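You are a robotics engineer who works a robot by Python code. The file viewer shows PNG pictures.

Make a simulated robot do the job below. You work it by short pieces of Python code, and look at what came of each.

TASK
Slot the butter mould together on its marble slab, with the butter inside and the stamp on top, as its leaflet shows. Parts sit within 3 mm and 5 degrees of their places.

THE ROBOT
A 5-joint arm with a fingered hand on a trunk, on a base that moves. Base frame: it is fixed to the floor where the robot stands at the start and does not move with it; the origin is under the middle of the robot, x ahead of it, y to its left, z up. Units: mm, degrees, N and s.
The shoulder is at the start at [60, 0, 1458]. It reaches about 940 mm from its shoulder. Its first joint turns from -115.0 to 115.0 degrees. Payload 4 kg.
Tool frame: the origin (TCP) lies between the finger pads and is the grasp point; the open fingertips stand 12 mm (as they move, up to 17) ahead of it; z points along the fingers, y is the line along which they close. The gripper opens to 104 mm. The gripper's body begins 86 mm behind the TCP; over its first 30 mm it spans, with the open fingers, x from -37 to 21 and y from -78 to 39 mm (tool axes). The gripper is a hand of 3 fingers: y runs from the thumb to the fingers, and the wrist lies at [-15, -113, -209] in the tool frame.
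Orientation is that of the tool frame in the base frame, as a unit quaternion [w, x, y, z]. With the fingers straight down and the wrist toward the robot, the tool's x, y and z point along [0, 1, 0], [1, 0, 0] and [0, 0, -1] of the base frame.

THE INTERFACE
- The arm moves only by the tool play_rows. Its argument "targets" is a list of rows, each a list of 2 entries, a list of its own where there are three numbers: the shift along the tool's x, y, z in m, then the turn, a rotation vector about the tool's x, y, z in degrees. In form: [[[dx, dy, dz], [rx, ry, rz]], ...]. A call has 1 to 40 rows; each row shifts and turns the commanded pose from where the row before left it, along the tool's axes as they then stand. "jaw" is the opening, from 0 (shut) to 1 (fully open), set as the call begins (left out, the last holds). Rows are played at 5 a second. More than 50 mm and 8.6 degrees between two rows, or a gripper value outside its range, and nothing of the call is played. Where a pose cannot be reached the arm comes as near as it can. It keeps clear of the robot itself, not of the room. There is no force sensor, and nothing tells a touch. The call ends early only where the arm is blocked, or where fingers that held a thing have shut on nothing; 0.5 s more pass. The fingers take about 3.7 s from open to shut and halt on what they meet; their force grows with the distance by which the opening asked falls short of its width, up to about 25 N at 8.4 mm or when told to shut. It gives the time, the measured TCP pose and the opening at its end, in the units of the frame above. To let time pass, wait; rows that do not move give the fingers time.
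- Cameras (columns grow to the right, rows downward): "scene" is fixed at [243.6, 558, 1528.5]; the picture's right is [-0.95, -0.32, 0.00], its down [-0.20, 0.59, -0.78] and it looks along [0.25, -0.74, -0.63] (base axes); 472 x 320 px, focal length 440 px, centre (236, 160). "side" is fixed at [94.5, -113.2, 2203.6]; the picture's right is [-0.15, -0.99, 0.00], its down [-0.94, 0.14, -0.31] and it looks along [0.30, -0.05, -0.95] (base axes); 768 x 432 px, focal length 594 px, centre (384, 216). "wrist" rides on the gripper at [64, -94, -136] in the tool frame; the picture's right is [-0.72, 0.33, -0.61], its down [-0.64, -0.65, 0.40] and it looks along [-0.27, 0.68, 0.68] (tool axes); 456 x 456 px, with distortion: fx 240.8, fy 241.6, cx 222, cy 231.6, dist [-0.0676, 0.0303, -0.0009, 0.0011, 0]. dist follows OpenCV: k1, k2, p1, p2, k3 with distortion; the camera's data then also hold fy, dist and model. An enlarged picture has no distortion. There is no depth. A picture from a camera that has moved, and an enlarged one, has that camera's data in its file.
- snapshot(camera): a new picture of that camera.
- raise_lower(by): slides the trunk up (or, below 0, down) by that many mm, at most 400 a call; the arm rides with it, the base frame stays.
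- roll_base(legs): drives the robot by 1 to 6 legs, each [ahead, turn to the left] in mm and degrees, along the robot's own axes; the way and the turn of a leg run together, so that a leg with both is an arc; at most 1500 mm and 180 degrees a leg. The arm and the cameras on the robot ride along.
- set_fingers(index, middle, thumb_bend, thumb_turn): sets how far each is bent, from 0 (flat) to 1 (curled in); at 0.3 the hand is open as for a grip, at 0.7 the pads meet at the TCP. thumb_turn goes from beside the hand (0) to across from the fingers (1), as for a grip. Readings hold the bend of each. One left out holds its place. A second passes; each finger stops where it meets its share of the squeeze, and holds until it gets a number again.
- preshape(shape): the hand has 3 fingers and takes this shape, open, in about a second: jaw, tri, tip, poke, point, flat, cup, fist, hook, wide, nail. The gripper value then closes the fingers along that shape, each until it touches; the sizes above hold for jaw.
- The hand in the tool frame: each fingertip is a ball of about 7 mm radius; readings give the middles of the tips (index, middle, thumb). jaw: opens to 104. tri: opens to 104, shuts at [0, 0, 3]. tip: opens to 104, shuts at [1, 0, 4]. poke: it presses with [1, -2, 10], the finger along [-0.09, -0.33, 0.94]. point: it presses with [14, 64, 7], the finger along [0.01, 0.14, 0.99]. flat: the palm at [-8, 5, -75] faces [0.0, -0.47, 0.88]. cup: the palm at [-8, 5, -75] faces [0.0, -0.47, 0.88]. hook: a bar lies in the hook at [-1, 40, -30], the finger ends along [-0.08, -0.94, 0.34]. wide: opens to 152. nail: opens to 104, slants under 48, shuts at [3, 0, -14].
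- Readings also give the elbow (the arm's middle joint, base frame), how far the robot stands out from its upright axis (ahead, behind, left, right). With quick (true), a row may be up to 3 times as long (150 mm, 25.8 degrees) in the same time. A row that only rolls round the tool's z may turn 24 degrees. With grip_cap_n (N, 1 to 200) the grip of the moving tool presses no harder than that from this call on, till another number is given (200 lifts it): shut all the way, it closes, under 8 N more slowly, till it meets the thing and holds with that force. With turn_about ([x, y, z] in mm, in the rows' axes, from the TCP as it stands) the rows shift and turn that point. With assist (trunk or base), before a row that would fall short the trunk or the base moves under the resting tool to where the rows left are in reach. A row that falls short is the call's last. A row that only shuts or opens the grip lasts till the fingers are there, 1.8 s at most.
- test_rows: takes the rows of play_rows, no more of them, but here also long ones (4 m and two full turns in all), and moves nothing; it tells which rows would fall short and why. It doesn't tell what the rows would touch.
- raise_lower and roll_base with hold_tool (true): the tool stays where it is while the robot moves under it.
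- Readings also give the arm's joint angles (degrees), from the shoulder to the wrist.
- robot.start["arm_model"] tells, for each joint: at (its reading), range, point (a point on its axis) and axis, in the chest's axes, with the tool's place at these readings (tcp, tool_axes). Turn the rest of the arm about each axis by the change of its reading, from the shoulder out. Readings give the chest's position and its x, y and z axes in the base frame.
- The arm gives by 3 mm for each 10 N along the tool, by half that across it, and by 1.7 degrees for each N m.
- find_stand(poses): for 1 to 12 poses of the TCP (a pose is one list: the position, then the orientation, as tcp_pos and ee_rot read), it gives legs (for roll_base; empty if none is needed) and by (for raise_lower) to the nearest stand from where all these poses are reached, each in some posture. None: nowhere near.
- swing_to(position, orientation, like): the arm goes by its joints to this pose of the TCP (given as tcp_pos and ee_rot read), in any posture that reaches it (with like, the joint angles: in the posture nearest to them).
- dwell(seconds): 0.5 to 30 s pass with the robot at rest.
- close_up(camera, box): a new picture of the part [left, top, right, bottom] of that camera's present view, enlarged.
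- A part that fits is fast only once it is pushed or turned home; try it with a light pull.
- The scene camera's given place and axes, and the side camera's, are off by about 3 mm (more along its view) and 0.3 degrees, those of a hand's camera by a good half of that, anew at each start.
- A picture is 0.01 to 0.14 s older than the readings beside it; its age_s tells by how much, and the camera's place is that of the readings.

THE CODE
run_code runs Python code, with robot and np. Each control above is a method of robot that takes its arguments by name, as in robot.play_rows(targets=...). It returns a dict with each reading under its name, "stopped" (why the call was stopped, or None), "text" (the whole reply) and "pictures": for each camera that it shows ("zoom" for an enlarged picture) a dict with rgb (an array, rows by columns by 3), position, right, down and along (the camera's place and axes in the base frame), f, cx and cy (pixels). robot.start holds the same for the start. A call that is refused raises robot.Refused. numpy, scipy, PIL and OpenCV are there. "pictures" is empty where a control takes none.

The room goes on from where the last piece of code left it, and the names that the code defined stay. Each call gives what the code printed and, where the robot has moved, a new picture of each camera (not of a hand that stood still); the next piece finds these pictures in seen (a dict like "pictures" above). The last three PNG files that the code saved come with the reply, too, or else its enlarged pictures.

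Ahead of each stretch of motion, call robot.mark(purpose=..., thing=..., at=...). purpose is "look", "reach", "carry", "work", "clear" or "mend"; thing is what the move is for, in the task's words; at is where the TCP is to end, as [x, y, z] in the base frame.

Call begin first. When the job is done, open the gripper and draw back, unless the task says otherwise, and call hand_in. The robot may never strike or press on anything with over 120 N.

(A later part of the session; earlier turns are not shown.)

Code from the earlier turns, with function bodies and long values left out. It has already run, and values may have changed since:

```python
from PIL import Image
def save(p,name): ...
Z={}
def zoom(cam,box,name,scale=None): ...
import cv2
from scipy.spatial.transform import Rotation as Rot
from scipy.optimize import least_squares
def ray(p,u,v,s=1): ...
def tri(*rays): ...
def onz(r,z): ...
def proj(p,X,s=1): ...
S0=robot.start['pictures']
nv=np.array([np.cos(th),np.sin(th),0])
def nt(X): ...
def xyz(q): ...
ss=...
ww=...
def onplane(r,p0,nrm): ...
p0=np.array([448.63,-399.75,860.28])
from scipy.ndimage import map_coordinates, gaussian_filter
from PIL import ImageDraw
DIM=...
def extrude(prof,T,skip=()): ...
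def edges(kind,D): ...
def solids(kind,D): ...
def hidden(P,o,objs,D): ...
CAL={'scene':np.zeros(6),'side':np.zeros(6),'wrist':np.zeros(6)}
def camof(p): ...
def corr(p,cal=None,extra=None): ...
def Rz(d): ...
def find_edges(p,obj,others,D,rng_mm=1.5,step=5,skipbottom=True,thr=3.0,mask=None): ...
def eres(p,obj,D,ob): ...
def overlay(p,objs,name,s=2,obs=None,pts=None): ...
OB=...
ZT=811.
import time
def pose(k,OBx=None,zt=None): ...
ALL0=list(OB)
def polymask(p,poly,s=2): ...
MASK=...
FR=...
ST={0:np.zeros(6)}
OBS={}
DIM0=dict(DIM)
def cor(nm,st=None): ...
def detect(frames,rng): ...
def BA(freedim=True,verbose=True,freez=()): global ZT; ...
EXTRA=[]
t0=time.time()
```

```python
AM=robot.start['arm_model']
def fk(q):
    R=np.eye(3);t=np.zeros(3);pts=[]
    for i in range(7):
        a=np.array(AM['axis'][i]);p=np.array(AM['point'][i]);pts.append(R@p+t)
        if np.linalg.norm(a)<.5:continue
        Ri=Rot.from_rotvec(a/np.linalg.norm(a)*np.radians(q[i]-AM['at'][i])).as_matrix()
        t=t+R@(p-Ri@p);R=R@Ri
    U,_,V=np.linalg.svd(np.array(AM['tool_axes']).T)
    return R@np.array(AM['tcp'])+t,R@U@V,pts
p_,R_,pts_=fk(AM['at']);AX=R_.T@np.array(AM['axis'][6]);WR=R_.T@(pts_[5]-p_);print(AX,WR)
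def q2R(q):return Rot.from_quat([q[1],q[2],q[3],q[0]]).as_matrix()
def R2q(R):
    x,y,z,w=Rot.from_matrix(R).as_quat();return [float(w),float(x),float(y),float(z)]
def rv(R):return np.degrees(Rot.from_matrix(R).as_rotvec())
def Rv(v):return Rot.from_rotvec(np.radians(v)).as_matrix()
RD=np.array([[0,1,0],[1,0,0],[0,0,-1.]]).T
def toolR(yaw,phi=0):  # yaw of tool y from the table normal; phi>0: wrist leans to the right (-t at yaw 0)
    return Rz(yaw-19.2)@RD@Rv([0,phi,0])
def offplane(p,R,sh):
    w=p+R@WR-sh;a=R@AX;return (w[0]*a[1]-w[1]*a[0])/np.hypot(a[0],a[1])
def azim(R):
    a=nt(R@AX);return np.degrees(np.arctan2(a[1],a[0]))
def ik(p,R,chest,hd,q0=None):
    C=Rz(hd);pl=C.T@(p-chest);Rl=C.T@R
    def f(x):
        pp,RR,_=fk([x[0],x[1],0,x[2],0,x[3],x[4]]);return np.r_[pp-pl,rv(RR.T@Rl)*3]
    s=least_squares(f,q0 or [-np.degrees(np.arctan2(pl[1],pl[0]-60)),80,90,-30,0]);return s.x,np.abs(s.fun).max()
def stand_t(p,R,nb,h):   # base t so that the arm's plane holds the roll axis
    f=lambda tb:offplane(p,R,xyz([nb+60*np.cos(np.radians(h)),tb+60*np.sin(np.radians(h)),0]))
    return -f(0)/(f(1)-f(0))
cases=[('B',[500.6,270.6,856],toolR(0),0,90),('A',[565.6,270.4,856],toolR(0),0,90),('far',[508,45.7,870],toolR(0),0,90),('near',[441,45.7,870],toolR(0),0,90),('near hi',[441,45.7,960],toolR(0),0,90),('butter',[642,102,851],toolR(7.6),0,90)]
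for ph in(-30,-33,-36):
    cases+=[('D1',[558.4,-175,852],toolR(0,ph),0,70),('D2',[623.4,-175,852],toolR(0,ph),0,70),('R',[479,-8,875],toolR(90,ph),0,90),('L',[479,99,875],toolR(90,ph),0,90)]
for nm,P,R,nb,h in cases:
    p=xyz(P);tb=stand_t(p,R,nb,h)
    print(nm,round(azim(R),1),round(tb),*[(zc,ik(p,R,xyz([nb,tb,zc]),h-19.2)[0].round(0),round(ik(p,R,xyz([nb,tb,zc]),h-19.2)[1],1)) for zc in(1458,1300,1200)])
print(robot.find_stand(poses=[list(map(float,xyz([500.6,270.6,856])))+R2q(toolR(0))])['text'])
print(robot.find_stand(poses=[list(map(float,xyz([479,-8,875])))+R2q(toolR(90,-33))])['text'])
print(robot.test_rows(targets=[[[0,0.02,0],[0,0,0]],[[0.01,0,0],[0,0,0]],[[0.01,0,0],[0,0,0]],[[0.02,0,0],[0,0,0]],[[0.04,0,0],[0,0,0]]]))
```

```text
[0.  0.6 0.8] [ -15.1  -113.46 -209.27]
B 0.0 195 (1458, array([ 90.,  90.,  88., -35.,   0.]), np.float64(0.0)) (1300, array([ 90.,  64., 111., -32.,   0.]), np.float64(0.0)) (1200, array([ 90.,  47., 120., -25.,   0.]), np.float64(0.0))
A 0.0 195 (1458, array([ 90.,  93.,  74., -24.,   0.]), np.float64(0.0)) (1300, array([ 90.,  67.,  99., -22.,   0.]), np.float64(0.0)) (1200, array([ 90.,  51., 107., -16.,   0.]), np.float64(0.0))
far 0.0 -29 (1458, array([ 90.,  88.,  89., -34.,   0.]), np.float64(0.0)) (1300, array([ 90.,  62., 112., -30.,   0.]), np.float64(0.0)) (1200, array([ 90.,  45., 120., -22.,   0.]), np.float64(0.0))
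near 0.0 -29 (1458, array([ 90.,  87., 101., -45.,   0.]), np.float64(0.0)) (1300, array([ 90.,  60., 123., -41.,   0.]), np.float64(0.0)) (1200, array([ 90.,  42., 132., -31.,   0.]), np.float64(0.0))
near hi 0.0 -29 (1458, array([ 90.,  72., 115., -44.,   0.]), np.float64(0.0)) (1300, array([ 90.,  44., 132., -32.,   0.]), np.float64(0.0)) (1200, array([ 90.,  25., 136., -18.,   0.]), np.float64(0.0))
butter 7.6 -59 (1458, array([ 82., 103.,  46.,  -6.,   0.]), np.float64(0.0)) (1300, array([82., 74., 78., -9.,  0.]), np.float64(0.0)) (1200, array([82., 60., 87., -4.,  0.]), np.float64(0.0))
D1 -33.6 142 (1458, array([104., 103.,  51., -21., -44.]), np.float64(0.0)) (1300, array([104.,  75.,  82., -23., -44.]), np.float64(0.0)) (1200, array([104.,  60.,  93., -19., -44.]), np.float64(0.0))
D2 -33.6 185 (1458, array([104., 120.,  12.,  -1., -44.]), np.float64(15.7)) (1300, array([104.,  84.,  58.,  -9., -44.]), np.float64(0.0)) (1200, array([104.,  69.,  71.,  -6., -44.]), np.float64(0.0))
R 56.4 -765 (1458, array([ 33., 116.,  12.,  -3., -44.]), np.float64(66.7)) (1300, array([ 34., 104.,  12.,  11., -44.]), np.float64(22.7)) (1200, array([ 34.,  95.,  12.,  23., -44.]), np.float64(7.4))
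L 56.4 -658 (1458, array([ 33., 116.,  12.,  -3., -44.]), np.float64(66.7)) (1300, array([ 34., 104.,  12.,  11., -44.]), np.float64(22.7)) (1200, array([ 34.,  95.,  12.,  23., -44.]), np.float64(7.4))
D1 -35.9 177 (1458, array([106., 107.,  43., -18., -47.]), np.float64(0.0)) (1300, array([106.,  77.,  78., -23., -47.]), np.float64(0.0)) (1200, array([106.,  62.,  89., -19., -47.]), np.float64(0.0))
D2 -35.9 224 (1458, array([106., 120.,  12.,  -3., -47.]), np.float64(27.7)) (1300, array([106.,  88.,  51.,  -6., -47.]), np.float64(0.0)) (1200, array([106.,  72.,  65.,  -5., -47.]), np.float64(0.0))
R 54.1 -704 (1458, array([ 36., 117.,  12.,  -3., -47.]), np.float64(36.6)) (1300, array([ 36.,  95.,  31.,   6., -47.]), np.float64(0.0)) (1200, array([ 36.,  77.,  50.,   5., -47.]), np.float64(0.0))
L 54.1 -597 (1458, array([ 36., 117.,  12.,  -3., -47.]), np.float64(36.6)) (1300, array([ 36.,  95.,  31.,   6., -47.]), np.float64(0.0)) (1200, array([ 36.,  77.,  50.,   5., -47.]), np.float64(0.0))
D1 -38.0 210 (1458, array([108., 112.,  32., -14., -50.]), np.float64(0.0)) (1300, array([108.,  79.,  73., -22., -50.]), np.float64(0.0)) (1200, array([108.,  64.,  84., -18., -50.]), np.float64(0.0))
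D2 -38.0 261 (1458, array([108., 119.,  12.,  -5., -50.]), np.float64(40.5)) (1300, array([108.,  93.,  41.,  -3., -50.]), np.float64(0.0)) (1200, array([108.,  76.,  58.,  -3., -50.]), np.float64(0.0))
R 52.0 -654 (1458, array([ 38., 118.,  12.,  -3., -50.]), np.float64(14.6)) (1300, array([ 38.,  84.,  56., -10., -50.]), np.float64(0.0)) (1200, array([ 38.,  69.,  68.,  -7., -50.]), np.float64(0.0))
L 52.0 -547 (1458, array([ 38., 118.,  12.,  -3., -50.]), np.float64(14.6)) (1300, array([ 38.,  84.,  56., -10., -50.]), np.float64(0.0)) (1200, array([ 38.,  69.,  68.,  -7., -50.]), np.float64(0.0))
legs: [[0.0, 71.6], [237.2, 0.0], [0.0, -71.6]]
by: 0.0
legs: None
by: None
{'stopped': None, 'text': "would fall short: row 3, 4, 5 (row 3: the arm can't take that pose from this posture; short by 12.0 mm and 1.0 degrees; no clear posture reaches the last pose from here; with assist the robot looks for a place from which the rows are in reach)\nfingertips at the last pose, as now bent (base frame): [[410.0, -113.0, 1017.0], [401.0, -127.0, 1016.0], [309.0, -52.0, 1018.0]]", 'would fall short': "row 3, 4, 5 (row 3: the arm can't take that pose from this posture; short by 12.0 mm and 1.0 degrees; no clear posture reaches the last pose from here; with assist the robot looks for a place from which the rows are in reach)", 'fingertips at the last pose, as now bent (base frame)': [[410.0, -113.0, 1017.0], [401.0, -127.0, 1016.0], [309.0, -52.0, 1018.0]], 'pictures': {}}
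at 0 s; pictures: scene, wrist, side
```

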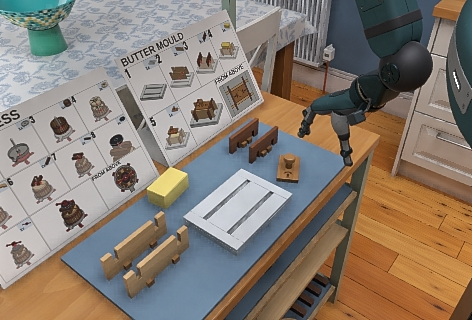

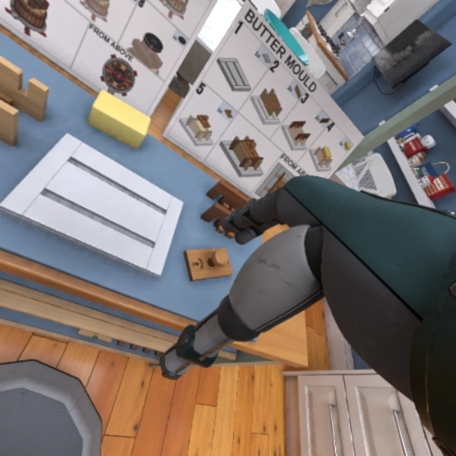

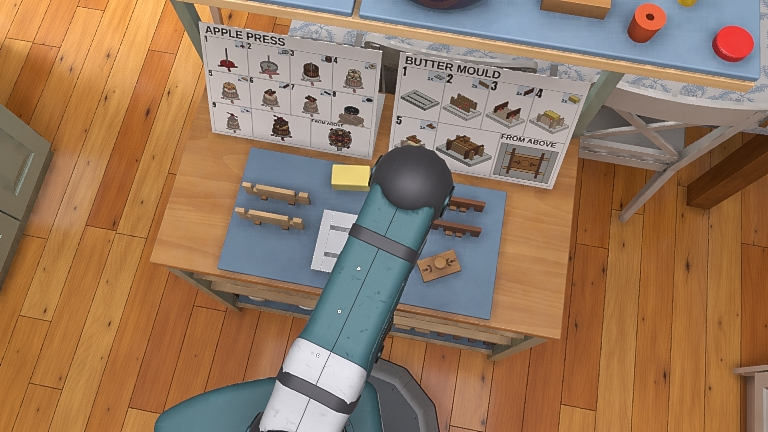

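```python
from scipy.spatial.transform import Slerp
def rows_from(poses,p,R):
    rows=[]
    for p2,R2 in poses:
        rows.append([[float(v) for v in R.T@(p2-p)/1000],[float(v) for v in rv(R.T@R2)]]);p,R=p2,R2
    return rows
q0=np.array(AM['at'])
for q in [(90,90,88,-35,0),(90,87,101,-45,0),(90,72,115,-44,0),(90,44,132,-32,0),(90,60,123,-41,0),(107,88,51,-6,-47),(107,77,78,-23,-47),(107,50,115,-30,-47),(36,95,31,6,-47),(60,45,125,-35,-47)]:
    q1=np.array([q[0],q[1],0,q[2],0,q[3],q[4]],float)
    ps=[fk(q0+(q1-q0)*s)[:2] for s in np.linspace(0,1,31)]
    r=robot.test_rows(targets=rows_from(ps[1:],*ps[0]));print(q,r['text'][:300])
```

```text
(90, 90, 88, -35, 0) every row is in reach
fingertips at the last pose, as now bent (base frame): [[81.0, -561.0, 856.0], [64.0, -562.0, 855.0], [75.0, -444.0, 857.0]]
(90, 87, 101, -45, 0) every row is in reach
fingertips at the last pose, as now bent (base frame): [[81.0, -500.0, 870.0], [64.0, -501.0, 869.0], [75.0, -383.0, 871.0]]
(90, 72, 115, -44, 0) every row is in reach
fingertips at the last pose, as now bent (base frame): [[81.0, -500.0, 959.0], [64.0, -501.0, 958.0], [75.0, -383.0, 960.0]]
(90, 44, 132, -32, 0) every row is in reach
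fingertips at the last pose, as now bent (base frame): [[81.0, -492.0, 1110.0], [64.0, -493.0, 1109.0], [75.0, -375.0, 1113.0]]
(90, 60, 123, -41, 0) every row is in reach
fingertips at the last pose, as now bent (base frame): [[81.0, -506.0, 1030.0], [64.0, -507.0, 1029.0], [75.0, -389.0, 1029.0]]
(107, 88, 51, -6, -47) every row is in reach
fingertips at the last pose, as now bent (base frame): [[-152.0, -766.0, 997.0], [-166.0, -772.0, 1005.0], [-194.0, -657.0, 1003.0]]
(107, 77, 78, -23, -47) every row is in reach
fingertips at the last pose, as now bent (base frame): [[-130.0, -694.0, 1003.0], [-144.0, -700.0, 1012.0], [-172.0, -585.0, 1007.0]]
(107, 50, 115, -30, -47) every row is in reach
fingertips at the last pose, as now bent (base frame): [[-95.0, -578.0, 1115.0], [-109.0, -585.0, 1123.0], [-137.0, -469.0, 1124.0]]
(36, 95, 31, 6, -47) every row is in reach
fingertips at the last pose, as now bent (base frame): [[752.0, -477.0, 1024.0], [753.0, -492.0, 1032.0], [635.0, -481.0, 1028.0]]
(60, 45, 125, -35, -47) every row is in reach
fingertips at the last pose, as now bent (base frame): [[354.0, -467.0, 1130.0], [349.0, -481.0, 1138.0], [245.0, -423.0, 1138.0]]
at 0 s; pictures: scene, wrist, side
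```

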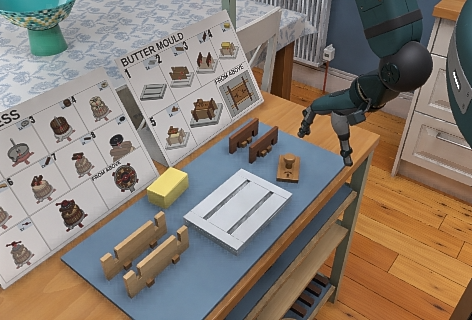

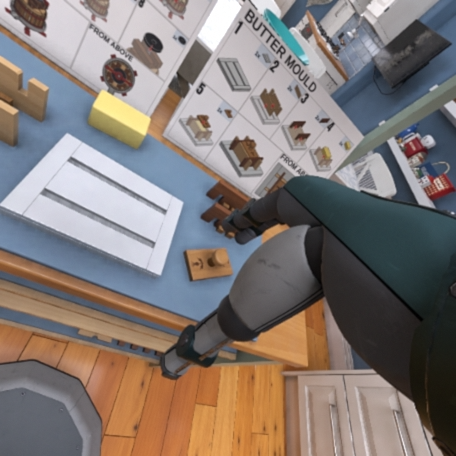

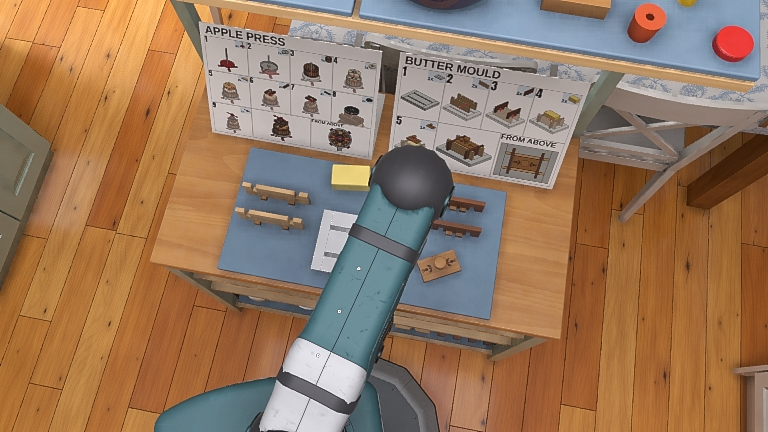

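```python
LAST=robot.start
def upd(r,show=True):
    global LAST,Pm,Rm
    LAST=r;Pm=np.array(r['tcp_pos']);Rm=q2R(r['ee_rot'])
    if show:
        b=r['robot x, y, heading']
        print('clock',r['clock'],'stopped',r['stopped'],'| tcp nt',nt(Pm),'grip',r['grip_width'],'q',r['joint angles'],'base',nt([b[0],b[1],0])[:2],round(b[2]+19.2,1),'chest',nt(r['chest position']),'tips',r['fingertips'])
        ex=[k for k in r if k not in robot.start]
        if ex:print({k:r[k] for k in ex})
    return r
L=lambda v:[float(round(x,1)) for x in v]
robot.mark(purpose='reach',thing='first long side board',at=L(xyz([500.6,270.6,857])))
r=upd(robot.roll_base(legs=[[0,70.4],[197,0]]));print(r['text'])
```

```text
clock 5.0 stopped None | tcp nt [ 144.11  490.79 1018.8 ] grip 103.7 q [33.8, 69.5, 0.0, 145.0, 0.0, -71.5, 0.5] base [  4.32 192.53] 89.5 chest [   1.79  194.93 1458.1 ] tips [[6.9, 57.8, 3.4], [-10.8, 58.3, 4.0], [-0.1, -59.2, 1.7]]
clock: 5.0
tcp_pos: [297.5, 416.1, 1018.8]
ee_rot: [-0.002, 0.453, 0.891, 0.0]
grip_width: 103.7
shape: jaw
bend: [0.3, 0.3, 0.3, 0.97]
fingertips: [[6.9, 57.8, 3.4], [-10.8, 58.3, 4.0], [-0.1, -59.2, 1.7]]
joint angles: [33.8, 69.5, 0.0, 145.0, 0.0, -71.5, 0.5]
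elbow: [352.1, 437.7, 1544.2]
trunk travel left (down, up): [-971.0, 19.0]
robot x, y, heading: [67.4, 180.4, 70.3]
stands out: [420.0, 286.0, 326.0, 326.0]
chest position: [65.8, 183.5, 1458.1]
chest axes: [[0.3375, 0.9413, -0.0009], [-0.9413, 0.3375, 0.0], [0.0003, 0.0008, 1.0]]
at 5 s; pictures: scene, wrist, side
```

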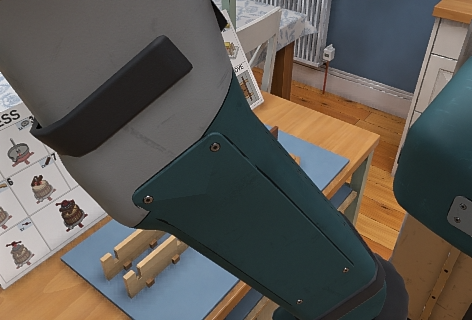

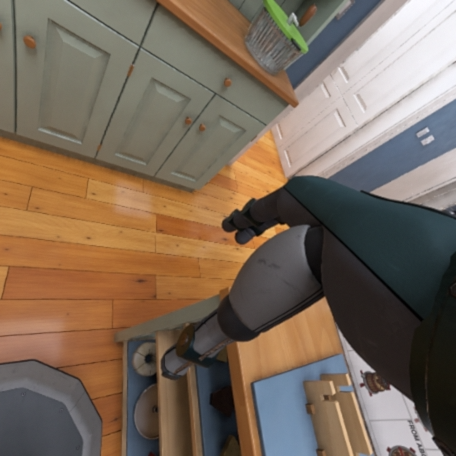

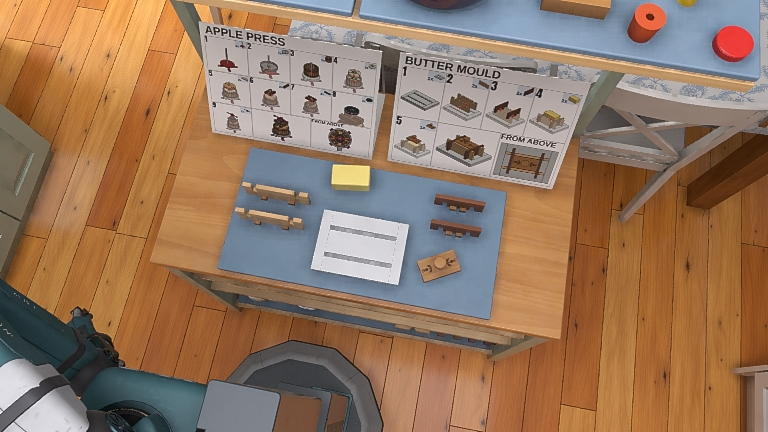

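```python
def zq(cam,box,name):
    p=robot.close_up(camera=cam,box=[float(b) for b in box])['pictures']['zoom'];Z[name]=p;return p
def zat(cam,X,name,half=None):
    P=S0[cam] if cam!='wrist' else robot.snapshot(camera='wrist')['pictures']['wrist']
    u,v=proj(P,X)[0];H,W=P['rgb'].shape[:2];hw=half or W/12;hh=hw*H/W
    u=np.clip(u,hw,W-hw);v=np.clip(v,hh,H-hh)
    return zq(cam,[u-hw,v-hh,u+hw,v+hh],name)
def show(nm,s=2):
    im=Image.fromarray(Z[nm]['rgb']);im.resize((im.width*s,im.height*s),Image.BICUBIC).save(nm+'.png')
zat('side',xyz([474,46,832]),'t1_slab',72);zat('side',xyz([590,-170,835]),'t1_dark');zat('side',xyz([642,102,835]),'t1_butter');zat('side',xyz([465,-146,825]),'t1_stamp')
new=[('t1_slab',['slab'],ALL0,0),('t1_dark',['D1','D2'],ALL0,0),('t1_butter',['butter'],ALL0,0),('t1_stamp',['stamp'],ALL0,0)]
FR+=new;detect(new,1.2);BA()
def shoulder():
    C=np.array(LAST['chest axes']).T;return np.array(LAST['chest position'])+C@[60,0,0]
def fit_yaw(p,R,sh):
    d=least_squares(lambda x:offplane(p,Rz(x[0])@R,sh),[0.]).x[0];return Rz(d)@R,d
def fit_phi(p,R,sh):
    d=least_squares(lambda x:offplane(p,R@Rv([0,x[0],0]),sh),[0.]).x[0];return R@Rv([0,d,0]),d
from scipy.interpolate import BSpline
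def path(p0,R0,vias,R1,sh,vmax=36.,wmax=6.,rs=(0,1),nmin=3):
    C=np.array([p0]+list(vias),float);k=min(2,len(C)-1)
    kn=np.r_[[0]*k,np.linspace(0,1,len(C)-k+1),[1]*k];u=np.linspace(0,1,120);P=BSpline(kn,C,k)(u)
    s=np.r_[0,np.cumsum(np.linalg.norm(np.diff(P,axis=0),axis=1))];fr=s/s[-1] if s[-1]>1e-6 else u
    g=np.clip((fr-rs[0])/(rs[1]-rs[0]),0,1)
    if rs!=(0,1):g=g*g*(3-2*g)
    sl=Slerp([0,1],Rot.from_matrix([R0,R1]));Rs=sl(g).as_matrix()
    d0=fit_yaw(p0,R0,sh)[1];d1=fit_yaw(C[-1],R1,sh)[1]
    Rs=[Rz(fit_yaw(p,R,sh)[1]-d0*(1-f)-d1*f)@R for p,R,f in zip(P,Rs,fr)]
    dw=np.array([np.linalg.norm(rv(a.T@b)) for a,b in zip(Rs[:-1],Rs[1:])])
    c=np.r_[0,np.cumsum(np.maximum(np.diff(s)/vmax,dw/wmax)+1e-9)]
    n=max(nmin,int(np.ceil(c[-1]+1.4)));w=np.ones(n)
    if n>=5:w[0]=w[-1]=.45;w[1]=w[-2]=.85
    elif n>=3:w[0]=w[-1]=.6
    uu=np.interp(np.cumsum(w)/w.sum()*c[-1],c,u);sl=Slerp(u,Rot.from_matrix(Rs))
    return [(BSpline(kn,C,k)(x),sl(min(x,1)).as_matrix()) for x in uu]
def go(vias,R1,jaw=None,cap=None,test=False,**kw):
    global Pc,Rc
    ps=path(Pc,Rc,vias,R1,shoulder(),**kw);rows=rows_from(ps,Pc,Rc)
    t=robot.test_rows(targets=rows)['text']
    if test or not t.startswith('every row'):
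        print(len(rows),t);print(np.array([nt(p) for p,_ in ps]))
        if not test: raise RuntimeError('not in reach')
        return
    a={}
    if jaw is not None:a['jaw']=jaw
    if cap is not None:a['grip_cap_n']=cap
    r=upd(robot.play_rows(targets=rows,**a));Pc,Rc=ps[-1]
    print(len(rows),'rows; measured-commanded',nt(Pm-Pc),nt(rv(Rm@Rc.T)));return r
def meas():  # tool pose with more digits, from the wrist camera's axes
    return Pm.copy(),Rm.copy()
Pc,Rc=meas();sh=shoulder();print(nt(sh),offplane(Pc,Rc,sh))
pg=pose('B')[2]+[0,0,46];Rg,d=fit_phi(pg,toolR(OB['B'][3]),sh);print(d)
go([xyz([380,440,1019]),pg+[0,0,140],pg+[0,0,45]],Rg,test=True)
```

```text
s_long A 165 0.14 | s_long B 165 0.13 | s_slab slab 204 0.06 | s_dark2 D1 164 0.14 | s_dark2 D2 148 0.12 | s_stamp stamp 112 0.18 | s_butter butter 121 0.84 | t_long A 192 0.06 | t_long B 193 0.07 | t_long slab 27 0.04 | t_slab slab 65 0.04 | t_slab butter 88 0.17 | t_dark D1 85 0.08 | t_dark D2 64 0.09 | t_dark stamp 116 0.19 | w0_slab slab 204 0.11 | w0_dark D1 61 0.27 | w0_dark D2 78 0.18 | w0_dark stamp 125 0.12 | w0_dark slab 40 0.09 | w0_butter A 98 0.22 | w0_butter B 56 0.32 | w0_butter butter 91 0.28 | w0_butter slab 70 0.11 | t1_slab slab 212 0.09 | t1_dark D1 136 0.09 | t1_dark D2 128 0.09 | t1_butter butter 128 0.16 | t1_stamp stamp 132 0.2 | 
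CAL {'scene': array([ 0.7 , -0.62, -3.36,  0.01,  0.02,  0.28]), 'side': array([ 1.41,  0.71,  1.85,  0.04, -0.05,  0.13]), 'wrist': array([-0.39, -0.45,  0.2 ,  0.06,  0.01, -0.04])} 
ZT 811.16 2.07 
 {'sW': 149.78, 'sL': 209.89, 'sH': 21.21, 'gx': 33.51, 'gw': 11.66, 'gl': 163.03, 'lL': 159.74, 'lT': 9.91, 'lH': 59.57, 'ls': 53.55, 'lw': 11.0, 'ld': 27.35, 'dL': 119.75, 'dT': 9.84, 'dH': 51.37, 'ds': 33.45, 'dw': 11.17, 'dd': 25.79, 'bL': 92.41, 'bW': 51.38, 'bH': 41.64, 'pL': 93.06, 'pW': 53.47, 'pH': 11.06}
slab [474.41  45.9   -0.29   0.  ] [1.7  1.7  0.13]
A [565.52 270.53  -0.29   0.  ] [1.79 1.81 0.14]
B [500.5  270.85  -0.28   0.  ] [1.73 1.74 0.14]
D1 [ 558.33 -169.57   -0.28    0.  ] [1.9  1.89 0.14]
D2 [ 623.34 -169.92   -0.27    0.  ] [1.96 1.97 0.14]
stamp [ 464.34 -146.17   28.66    0.  ] [1.81 1.79 0.14]
butter [642.25 102.25   7.58   0.  ] [1.85 1.88 0.32]
{0: array([-0.02, -0.02,  0.01,  0.02,  0.  , -0.01])}
[   2.34  254.93 1458.05] -1.0977752383908084
0.25706722812402993
16 every row is in reach
fingertips at the last pose, as now bent (base frame): [[618.0, 77.0, 899.0], [614.0, 60.0, 898.0], [506.0, 110.0, 900.0]]
[[ 157.43  487.87 1018.8 ]
 [ 183.77  481.71 1018.75]
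 [ 216.78  473.22 1018.57]
 [ 249.86  463.66 1018.22]
 [ 282.57  452.93 1017.68]
 [ 314.78  440.75 1016.91]
 [ 346.23  426.78 1015.83]
 [ 376.54  410.5  1014.36]
 [ 404.97  391.21 1012.37]
 [ 430.18  367.98 1009.66]
 [ 450.73  340.72 1005.39]
 [ 469.73  314.05  995.  ]
 [ 485.94  291.28  975.23]
 [ 496.37  276.65  946.13]
 [ 500.06  271.46  917.64]
 [ 500.5   270.85  902.16]]
at 5 s; pictures: scene, wrist, side, 040_zoom.png, 041_zoom.png, 042_zoom.png
```

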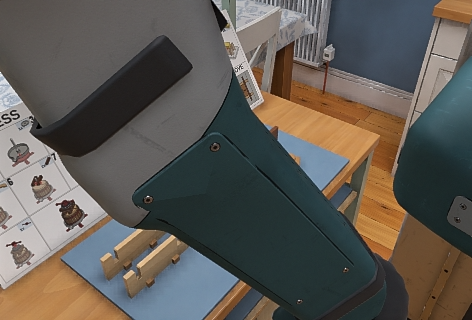

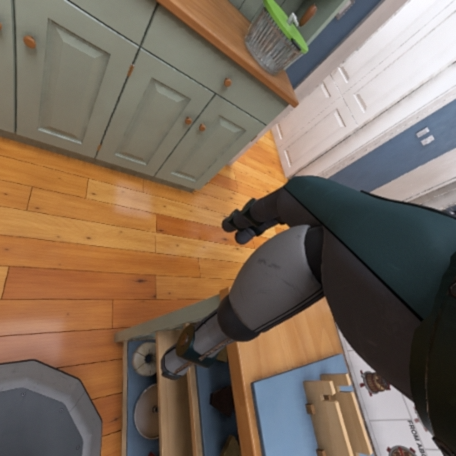

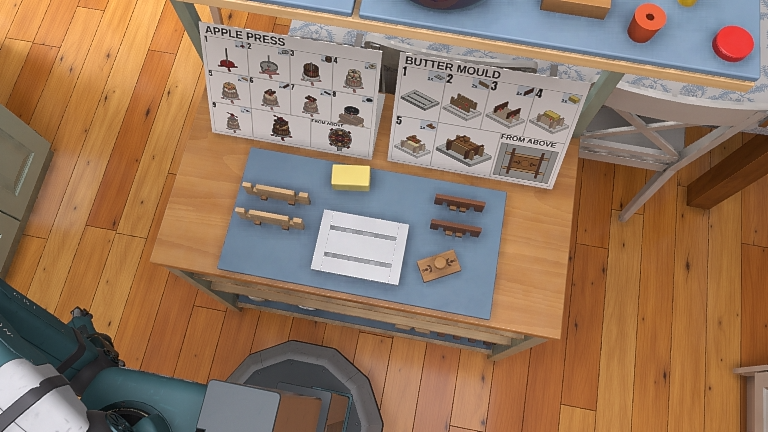

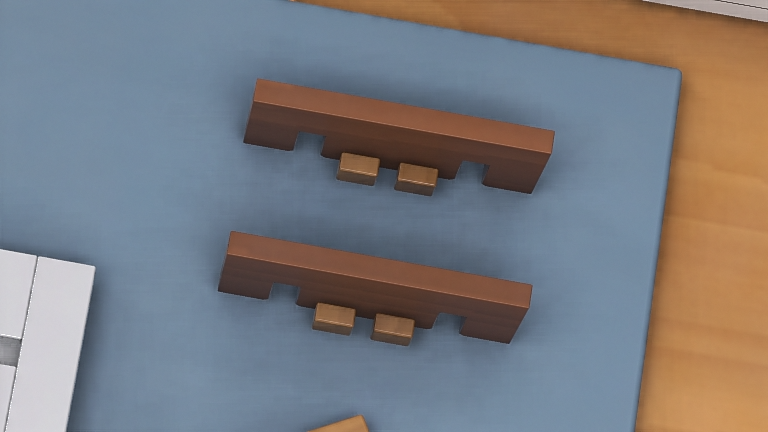

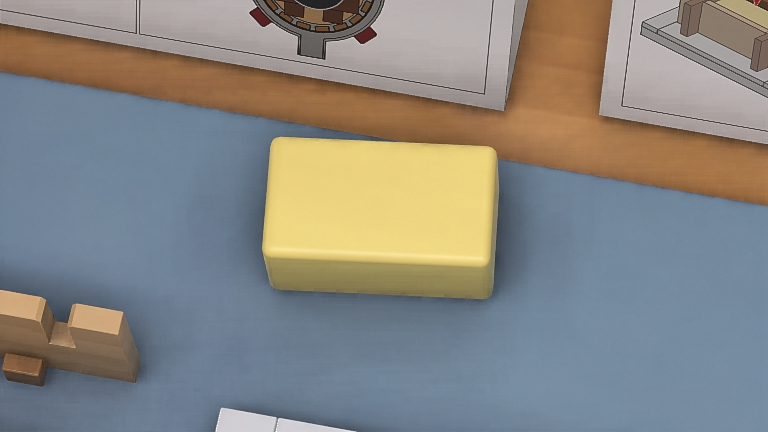

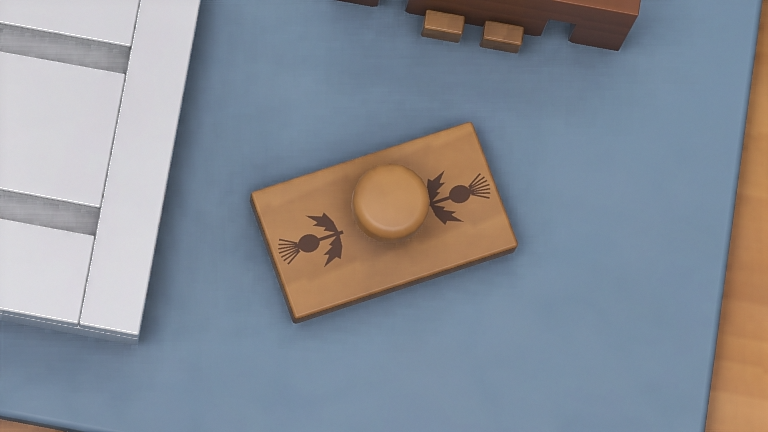

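```python
go([xyz([380,400,1019]),pg+[0,0,130],pg+[0,0,45]],Rg,jaw=0.3)
print(LAST['text'])
zq('wrist',[40,130,300,390],'w1_a');zq('wrist',[60,60,260,260],'w1_b')
zat('scene',Pm+[0,0,10],'s1_hand',60);zat('side',Pm+[0,0,0],'t1_hand')
def tips():return [(Pm+Rm@np.array(t),7) for t in LAST['fingertips']]
for nm in['w1_a','s1_hand','t1_hand']: overlay(cor(nm),[pose(k) for k in OB],'o_'+nm,pts=tips())
```

```text
clock 8.6 stopped None | tcp nt [500.38 270.19 899.7 ] grip 30.5 q [89.4, 82.9, 0.0, 96.1, 0.0, -35.9, 0.6] base [  4.26 192.4 ] 89.5 chest [   1.78  193.45 1456.7 ] tips [[6.2, 23.2, 4.5], [-10.4, 23.3, 4.0], [0.7, -24.2, 3.0]]
{"joints allow a turn about the tool's z of": [0.0, 0.0]}
16 rows; measured-commanded [-0.12 -0.67 -2.46] [ 0.16 -0.01 -0.15]
clock: 8.6
tcp_pos: [561.4, 90.6, 899.7]
ee_rot: [-0.002, 0.817, 0.576, 0.003]
grip_width: 30.5
shape: jaw
bend: [0.58, 0.58, 0.58, 1.0]
fingertips: [[6.2, 23.2, 4.5], [-10.4, 23.3, 4.0], [0.7, -24.2, 3.0]]
joint angles: [89.4, 82.9, 0.0, 96.1, 0.0, -35.9, 0.6]
elbow: [407.1, 129.5, 1464.0]
joints allow a turn about the tool's z of: [0.0, 0.0]
trunk travel left (down, up): [-971.0, 19.0]
robot x, y, heading: [67.3, 180.3, 70.3]
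stands out: [286.0, 286.0, 326.0, 558.0]
chest position: [65.3, 182.1, 1456.7]
chest axes: [[0.3375, 0.9413, 0.0], [-0.9413, 0.3375, 0.0001], [0.0001, 0.0, 1.0]]
at 9 s; pictures: scene, wrist, side, o_w1_a.png, o_s1_hand.png, o_t1_hand.png
```

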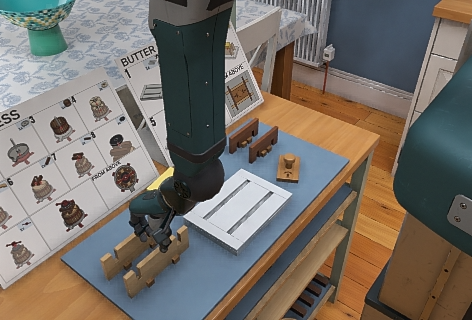

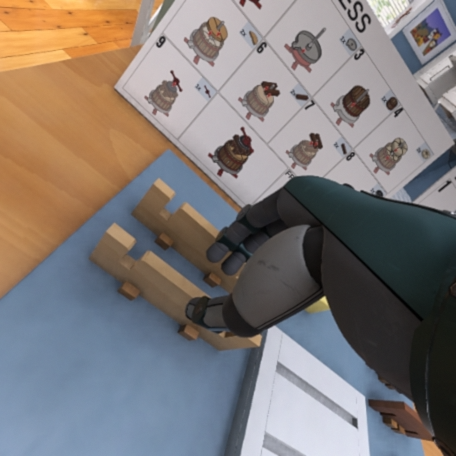

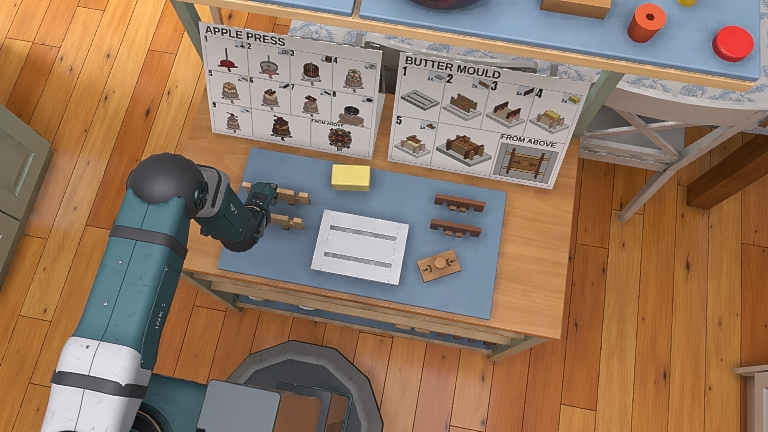

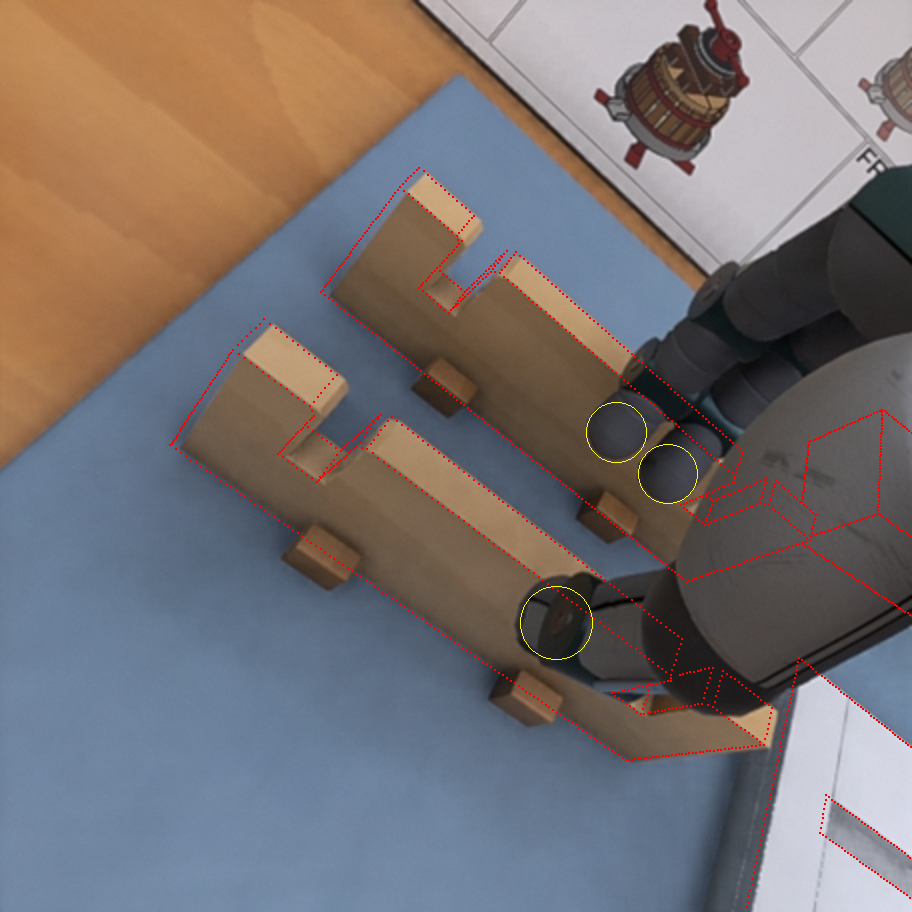

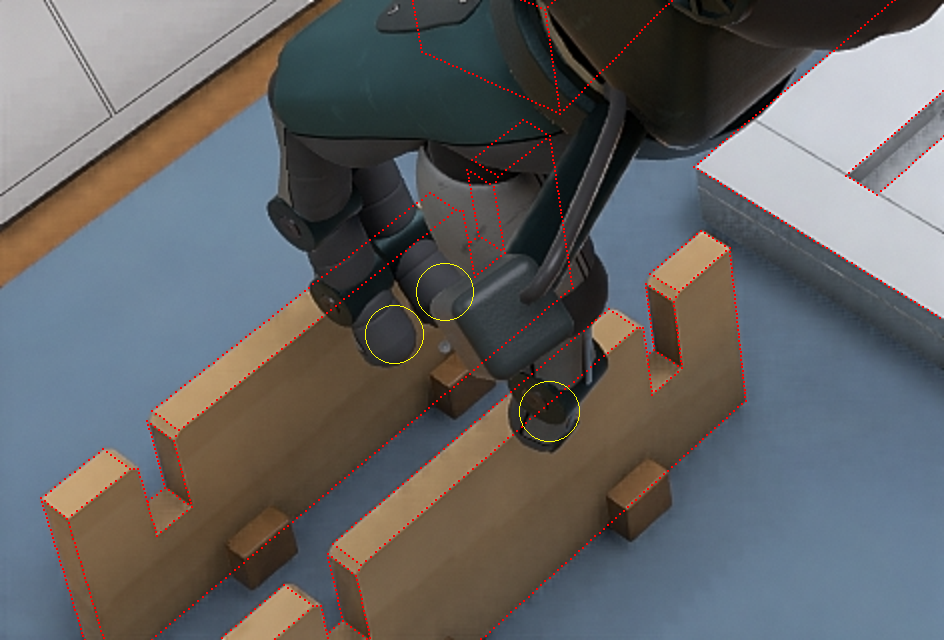

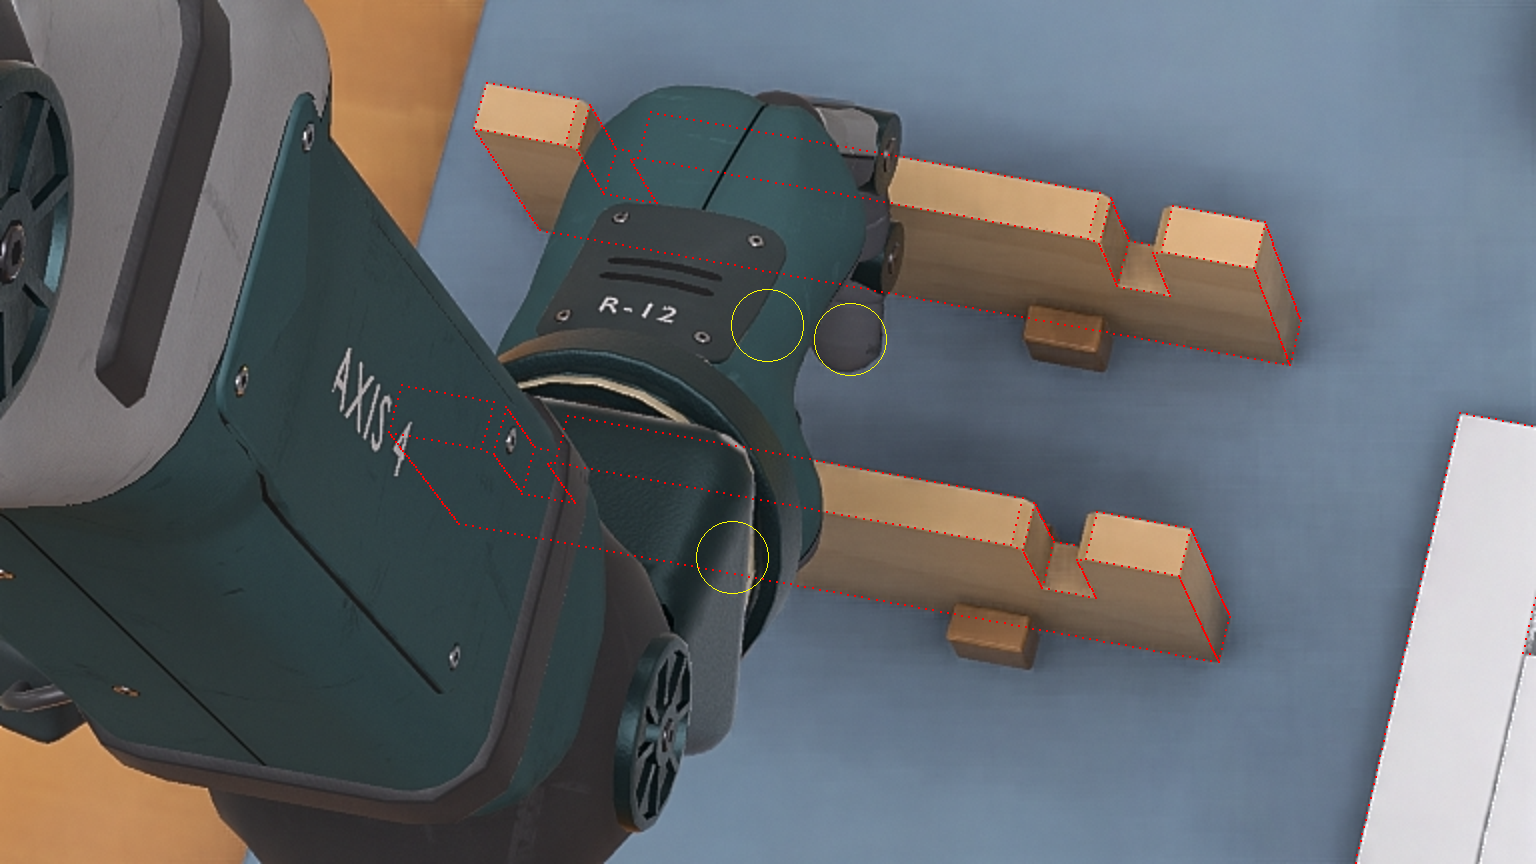

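```python
HP=[(182,305),(195,280),(203,248),(240,203),(290,172),(370,186),(456,208),(456,330),(456,456),(428,456),(398,390),(325,302),(290,328),(245,343),(190,330)]
def handmask(p,HP=HP):
    W=S0['wrist'];K=np.array([[W['f'],0,W['cx']],[0,W['fy'],W['cy']],[0,0,1]])
    xy=cv2.undistortPoints(np.array(HP,float)[:,None],K,W['dist'])[:,0]
    return polymask(p,[(p['cx']+p['f']*x,p['cy']+p['f']*y) for x,y in xy],1)
zq('wrist',[215,300,371,456],'w1_c')
for nm in('w1_a','w1_b','w1_c'):MASK[nm]=handmask(Z[nm])
ST[1]=np.zeros(6)
def tipobs(nm,st,X,uv,wn,sg=.7):
    Rw=np.c_[Z[wn]['right'],Z[wn]['down'],Z[wn]['along']];o=Z[wn]['position']
    def f(cal,zt,D,O,S):
        Xc=o+Rw@(S[st][:3]+Rv(S[st][3:])@(Rw.T@(X-o)))
        p=corr(Z[nm],cal,S[st] if camof(Z[nm])=='wrist' else None)
        return (proj(p,Xc)[0]-np.array(uv)/2)*((Xc-p['position'])@p['along'])/p['f']/sg
    return f
T=[t for t,_ in tips()]
EXTRA[:]=[tipobs('t1_hand',1,T[1],(850,339),'w1_a'),tipobs('s1_hand',1,T[0],(386,336),'w1_a'),tipobs('w1_a',1,T[0],(616,432),'w1_a',.5),tipobs('w1_a',1,T[1],(668,473),'w1_a',.5)]
new=[('w1_a',['A','B','slab'],ALL0,1),('w1_c',['slab'],ALL0,1)];FR+=new
detect(new,3.5);BA(verbose=False);detect(new,1.2);BA()
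print([f(CAL,ZT,DIM,OB,ST) for f in EXTRA])
overlay(cor('w1_a',1),[pose(k) for k in OB],'o_w1_a',pts=tips())
```

```text
s_long A 165 0.13 | s_long B 165 0.12 | s_slab slab 204 0.06 | s_dark2 D1 164 0.13 | s_dark2 D2 148 0.11 | s_stamp stamp 112 0.19 | s_butter butter 121 0.83 | t_long A 192 0.05 | t_long B 193 0.07 | t_long slab 27 0.05 | t_slab slab 65 0.06 | t_slab butter 88 0.17 | t_dark D1 85 0.07 | t_dark D2 64 0.08 | t_dark stamp 116 0.19 | w0_slab slab 204 0.11 | w0_dark D1 61 0.27 | w0_dark D2 78 0.19 | w0_dark stamp 125 0.13 | w0_dark slab 40 0.1 | w0_butter A 98 0.22 | w0_butter B 56 0.34 | w0_butter butter 91 0.3 | w0_butter slab 70 0.12 | t1_slab slab 212 0.08 | t1_dark D1 136 0.09 | t1_dark D2 128 0.1 | t1_butter butter 128 0.15 | t1_stamp stamp 132 0.21 | w1_a A 79 0.12 | w1_a B 113 0.11 | w1_a slab 26 0.11 | w1_c slab 131 0.12 | 
CAL {'scene': array([ 0.21, -0.98, -3.2 ,  0.01,  0.12,  0.35]), 'side': array([ 0.48,  1.4 ,  2.37,  0.02, -0.02,  0.24]), 'wrist': array([-0.3 , -0.66, -1.53,  0.02, -0.04,  0.01])} 
ZT 812.64 0.92 
 {'sW': 149.5, 'sL': 209.56, 'sH': 21.19, 'gx': 33.43, 'gw': 11.68, 'gl': 162.75, 'lL': 159.47, 'lT': 9.92, 'lH': 59.44, 'ls': 53.46, 'lw': 10.98, 'ld': 27.28, 'dL': 119.56, 'dT': 9.82, 'dH': 51.3, 'ds': 33.39, 'dw': 11.16, 'dd': 25.76, 'bL': 92.27, 'bW': 51.32, 'bH': 41.56, 'pL': 92.9, 'pW': 53.38, 'pH': 11.05}
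slab [473.06  45.86  -0.42   0.  ] [0.69 0.59 0.08]
A [564.48 269.94  -0.4    0.  ] [0.74 0.6  0.09]
B [499.57 270.41  -0.39   0.  ] [0.7  0.57 0.08]
D1 [ 556.41 -169.42   -0.4     0.  ] [0.85 0.78 0.09]
D2 [ 621.3  -169.89   -0.38    0.  ] [0.9  0.81 0.09]
stamp [ 462.62 -145.87   28.55    0.  ] [0.79 0.73 0.1 ]
butter [640.72 101.79   7.47   0.  ] [0.81 0.67 0.31]
{0: array([ 0.02,  0.18,  0.32, -0.03,  0.1 , -0.  ]), 1: array([-0.02, -0.25, -0.27,  0.05, -0.11,  0.01])}
[array([-0.83, -0.75]), array([1.03, 0.91]), array([ 0.4, -0.1]), array([0.21, 0.13])]
at 9 s; pictures: o_w1_a.png
```

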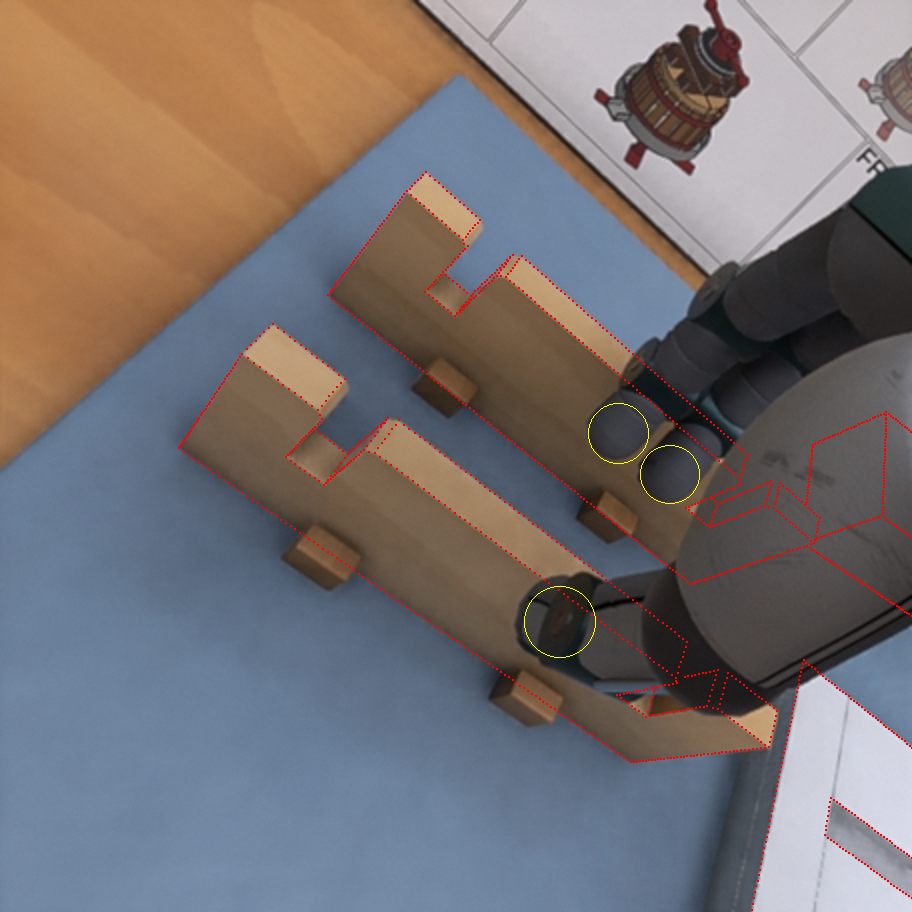

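```python
def tool_true(wn,st):
    Rw=np.c_[Z[wn]['right'],Z[wn]['down'],Z[wn]['along']];U,_,V=np.linalg.svd(Rw);Rw=U@V;o=Z[wn]['position'];s=ST[st] if not isinstance(st,np.ndarray) else st
    return o+Rw@(s[:3]+Rv(s[3:])@(Rw.T@(Pm-o))),Rw@Rv(s[3:])@Rw.T@Rm
Pc,Rc=tool_true('w1_a',1);sh=shoulder();print(nt(Pc),offplane(Pc,Rc,sh),offplane(Pm,Rm,sh))
def shoulder(fix=True):
    C=np.array(LAST['chest axes']).T;s=np.array(LAST['chest position'])+C@[60,0,0]
    if fix:
        a=Rc@AX;nn=np.array([a[1],-a[0],0])/np.hypot(a[0],a[1]);s=s+nn*np.clip(offplane(Pc,Rc,s),-4,4)
    return s
sh=shoulder()
pg=pose('B')[2]+[0,0,45.5]+0.2*nv;Rg,d=fit_phi(pg,toolR(OB['B'][3]),sh);print(d,offplane(Pc,Rc,sh))
robot.mark(purpose='reach',thing='first long side board',at=L(pg))
go([pg],Rg,vmax=20)
def grip(jaw,cap=None):
    a={'grip_cap_n':cap} if cap else {}
    return upd(robot.play_rows(targets=[[[0,0,0],[0,0,0]]],jaw=jaw,**a))
grip(0,18)
zq('wrist',[40,130,300,390],'w2_a');zat('scene',Pm+[0,0,-10],'s2',60);zat('side',Pm+[0,0,0],'t2')
for nm in['w2_a','s2','t2']: overlay(cor(nm),[pose(k) for k in OB],'o_'+nm,pts=tips())
```

```text
[500.36 270.76 899.82] 0.9856905804655866 -0.1986299564380545
0.4959680790078375 0.0
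clock 9.8 stopped None | tcp nt [499.96 270.47 859.4 ] grip 30.5 q [89.3, 89.5, 0.0, 89.4, 0.0, -35.9, 0.6] base [  4.26 192.4 ] 89.5 chest [   1.69  193.41 1456.7 ] tips [[6.2, 23.2, 4.5], [-10.4, 23.3, 4.0], [0.7, -24.2, 3.0]]
{"joints allow a turn about the tool's z of": [0.0, 0.0]}
4 rows; measured-commanded [0.19 0.05 1.26] [-0.11  0.15  0.05]
clock 11.7 stopped None | tcp nt [500.21 270.66 859.2 ] grip 2.3 q [89.3, 89.6, 0.0, 89.4, 0.0, -35.9, 0.7] base [  4.26 192.4 ] 89.5 chest [   1.78  193.45 1456.7 ] tips [[6.4, 9.0, 5.1], [-11.2, 8.5, 3.9], [0.6, -11.0, 3.4]]
{"joints allow a turn about the tool's z of": [0.0, 0.0]}
at 12 s; pictures: scene, wrist, side, o_w2_a.png, o_s2.png, o_t2.png
```

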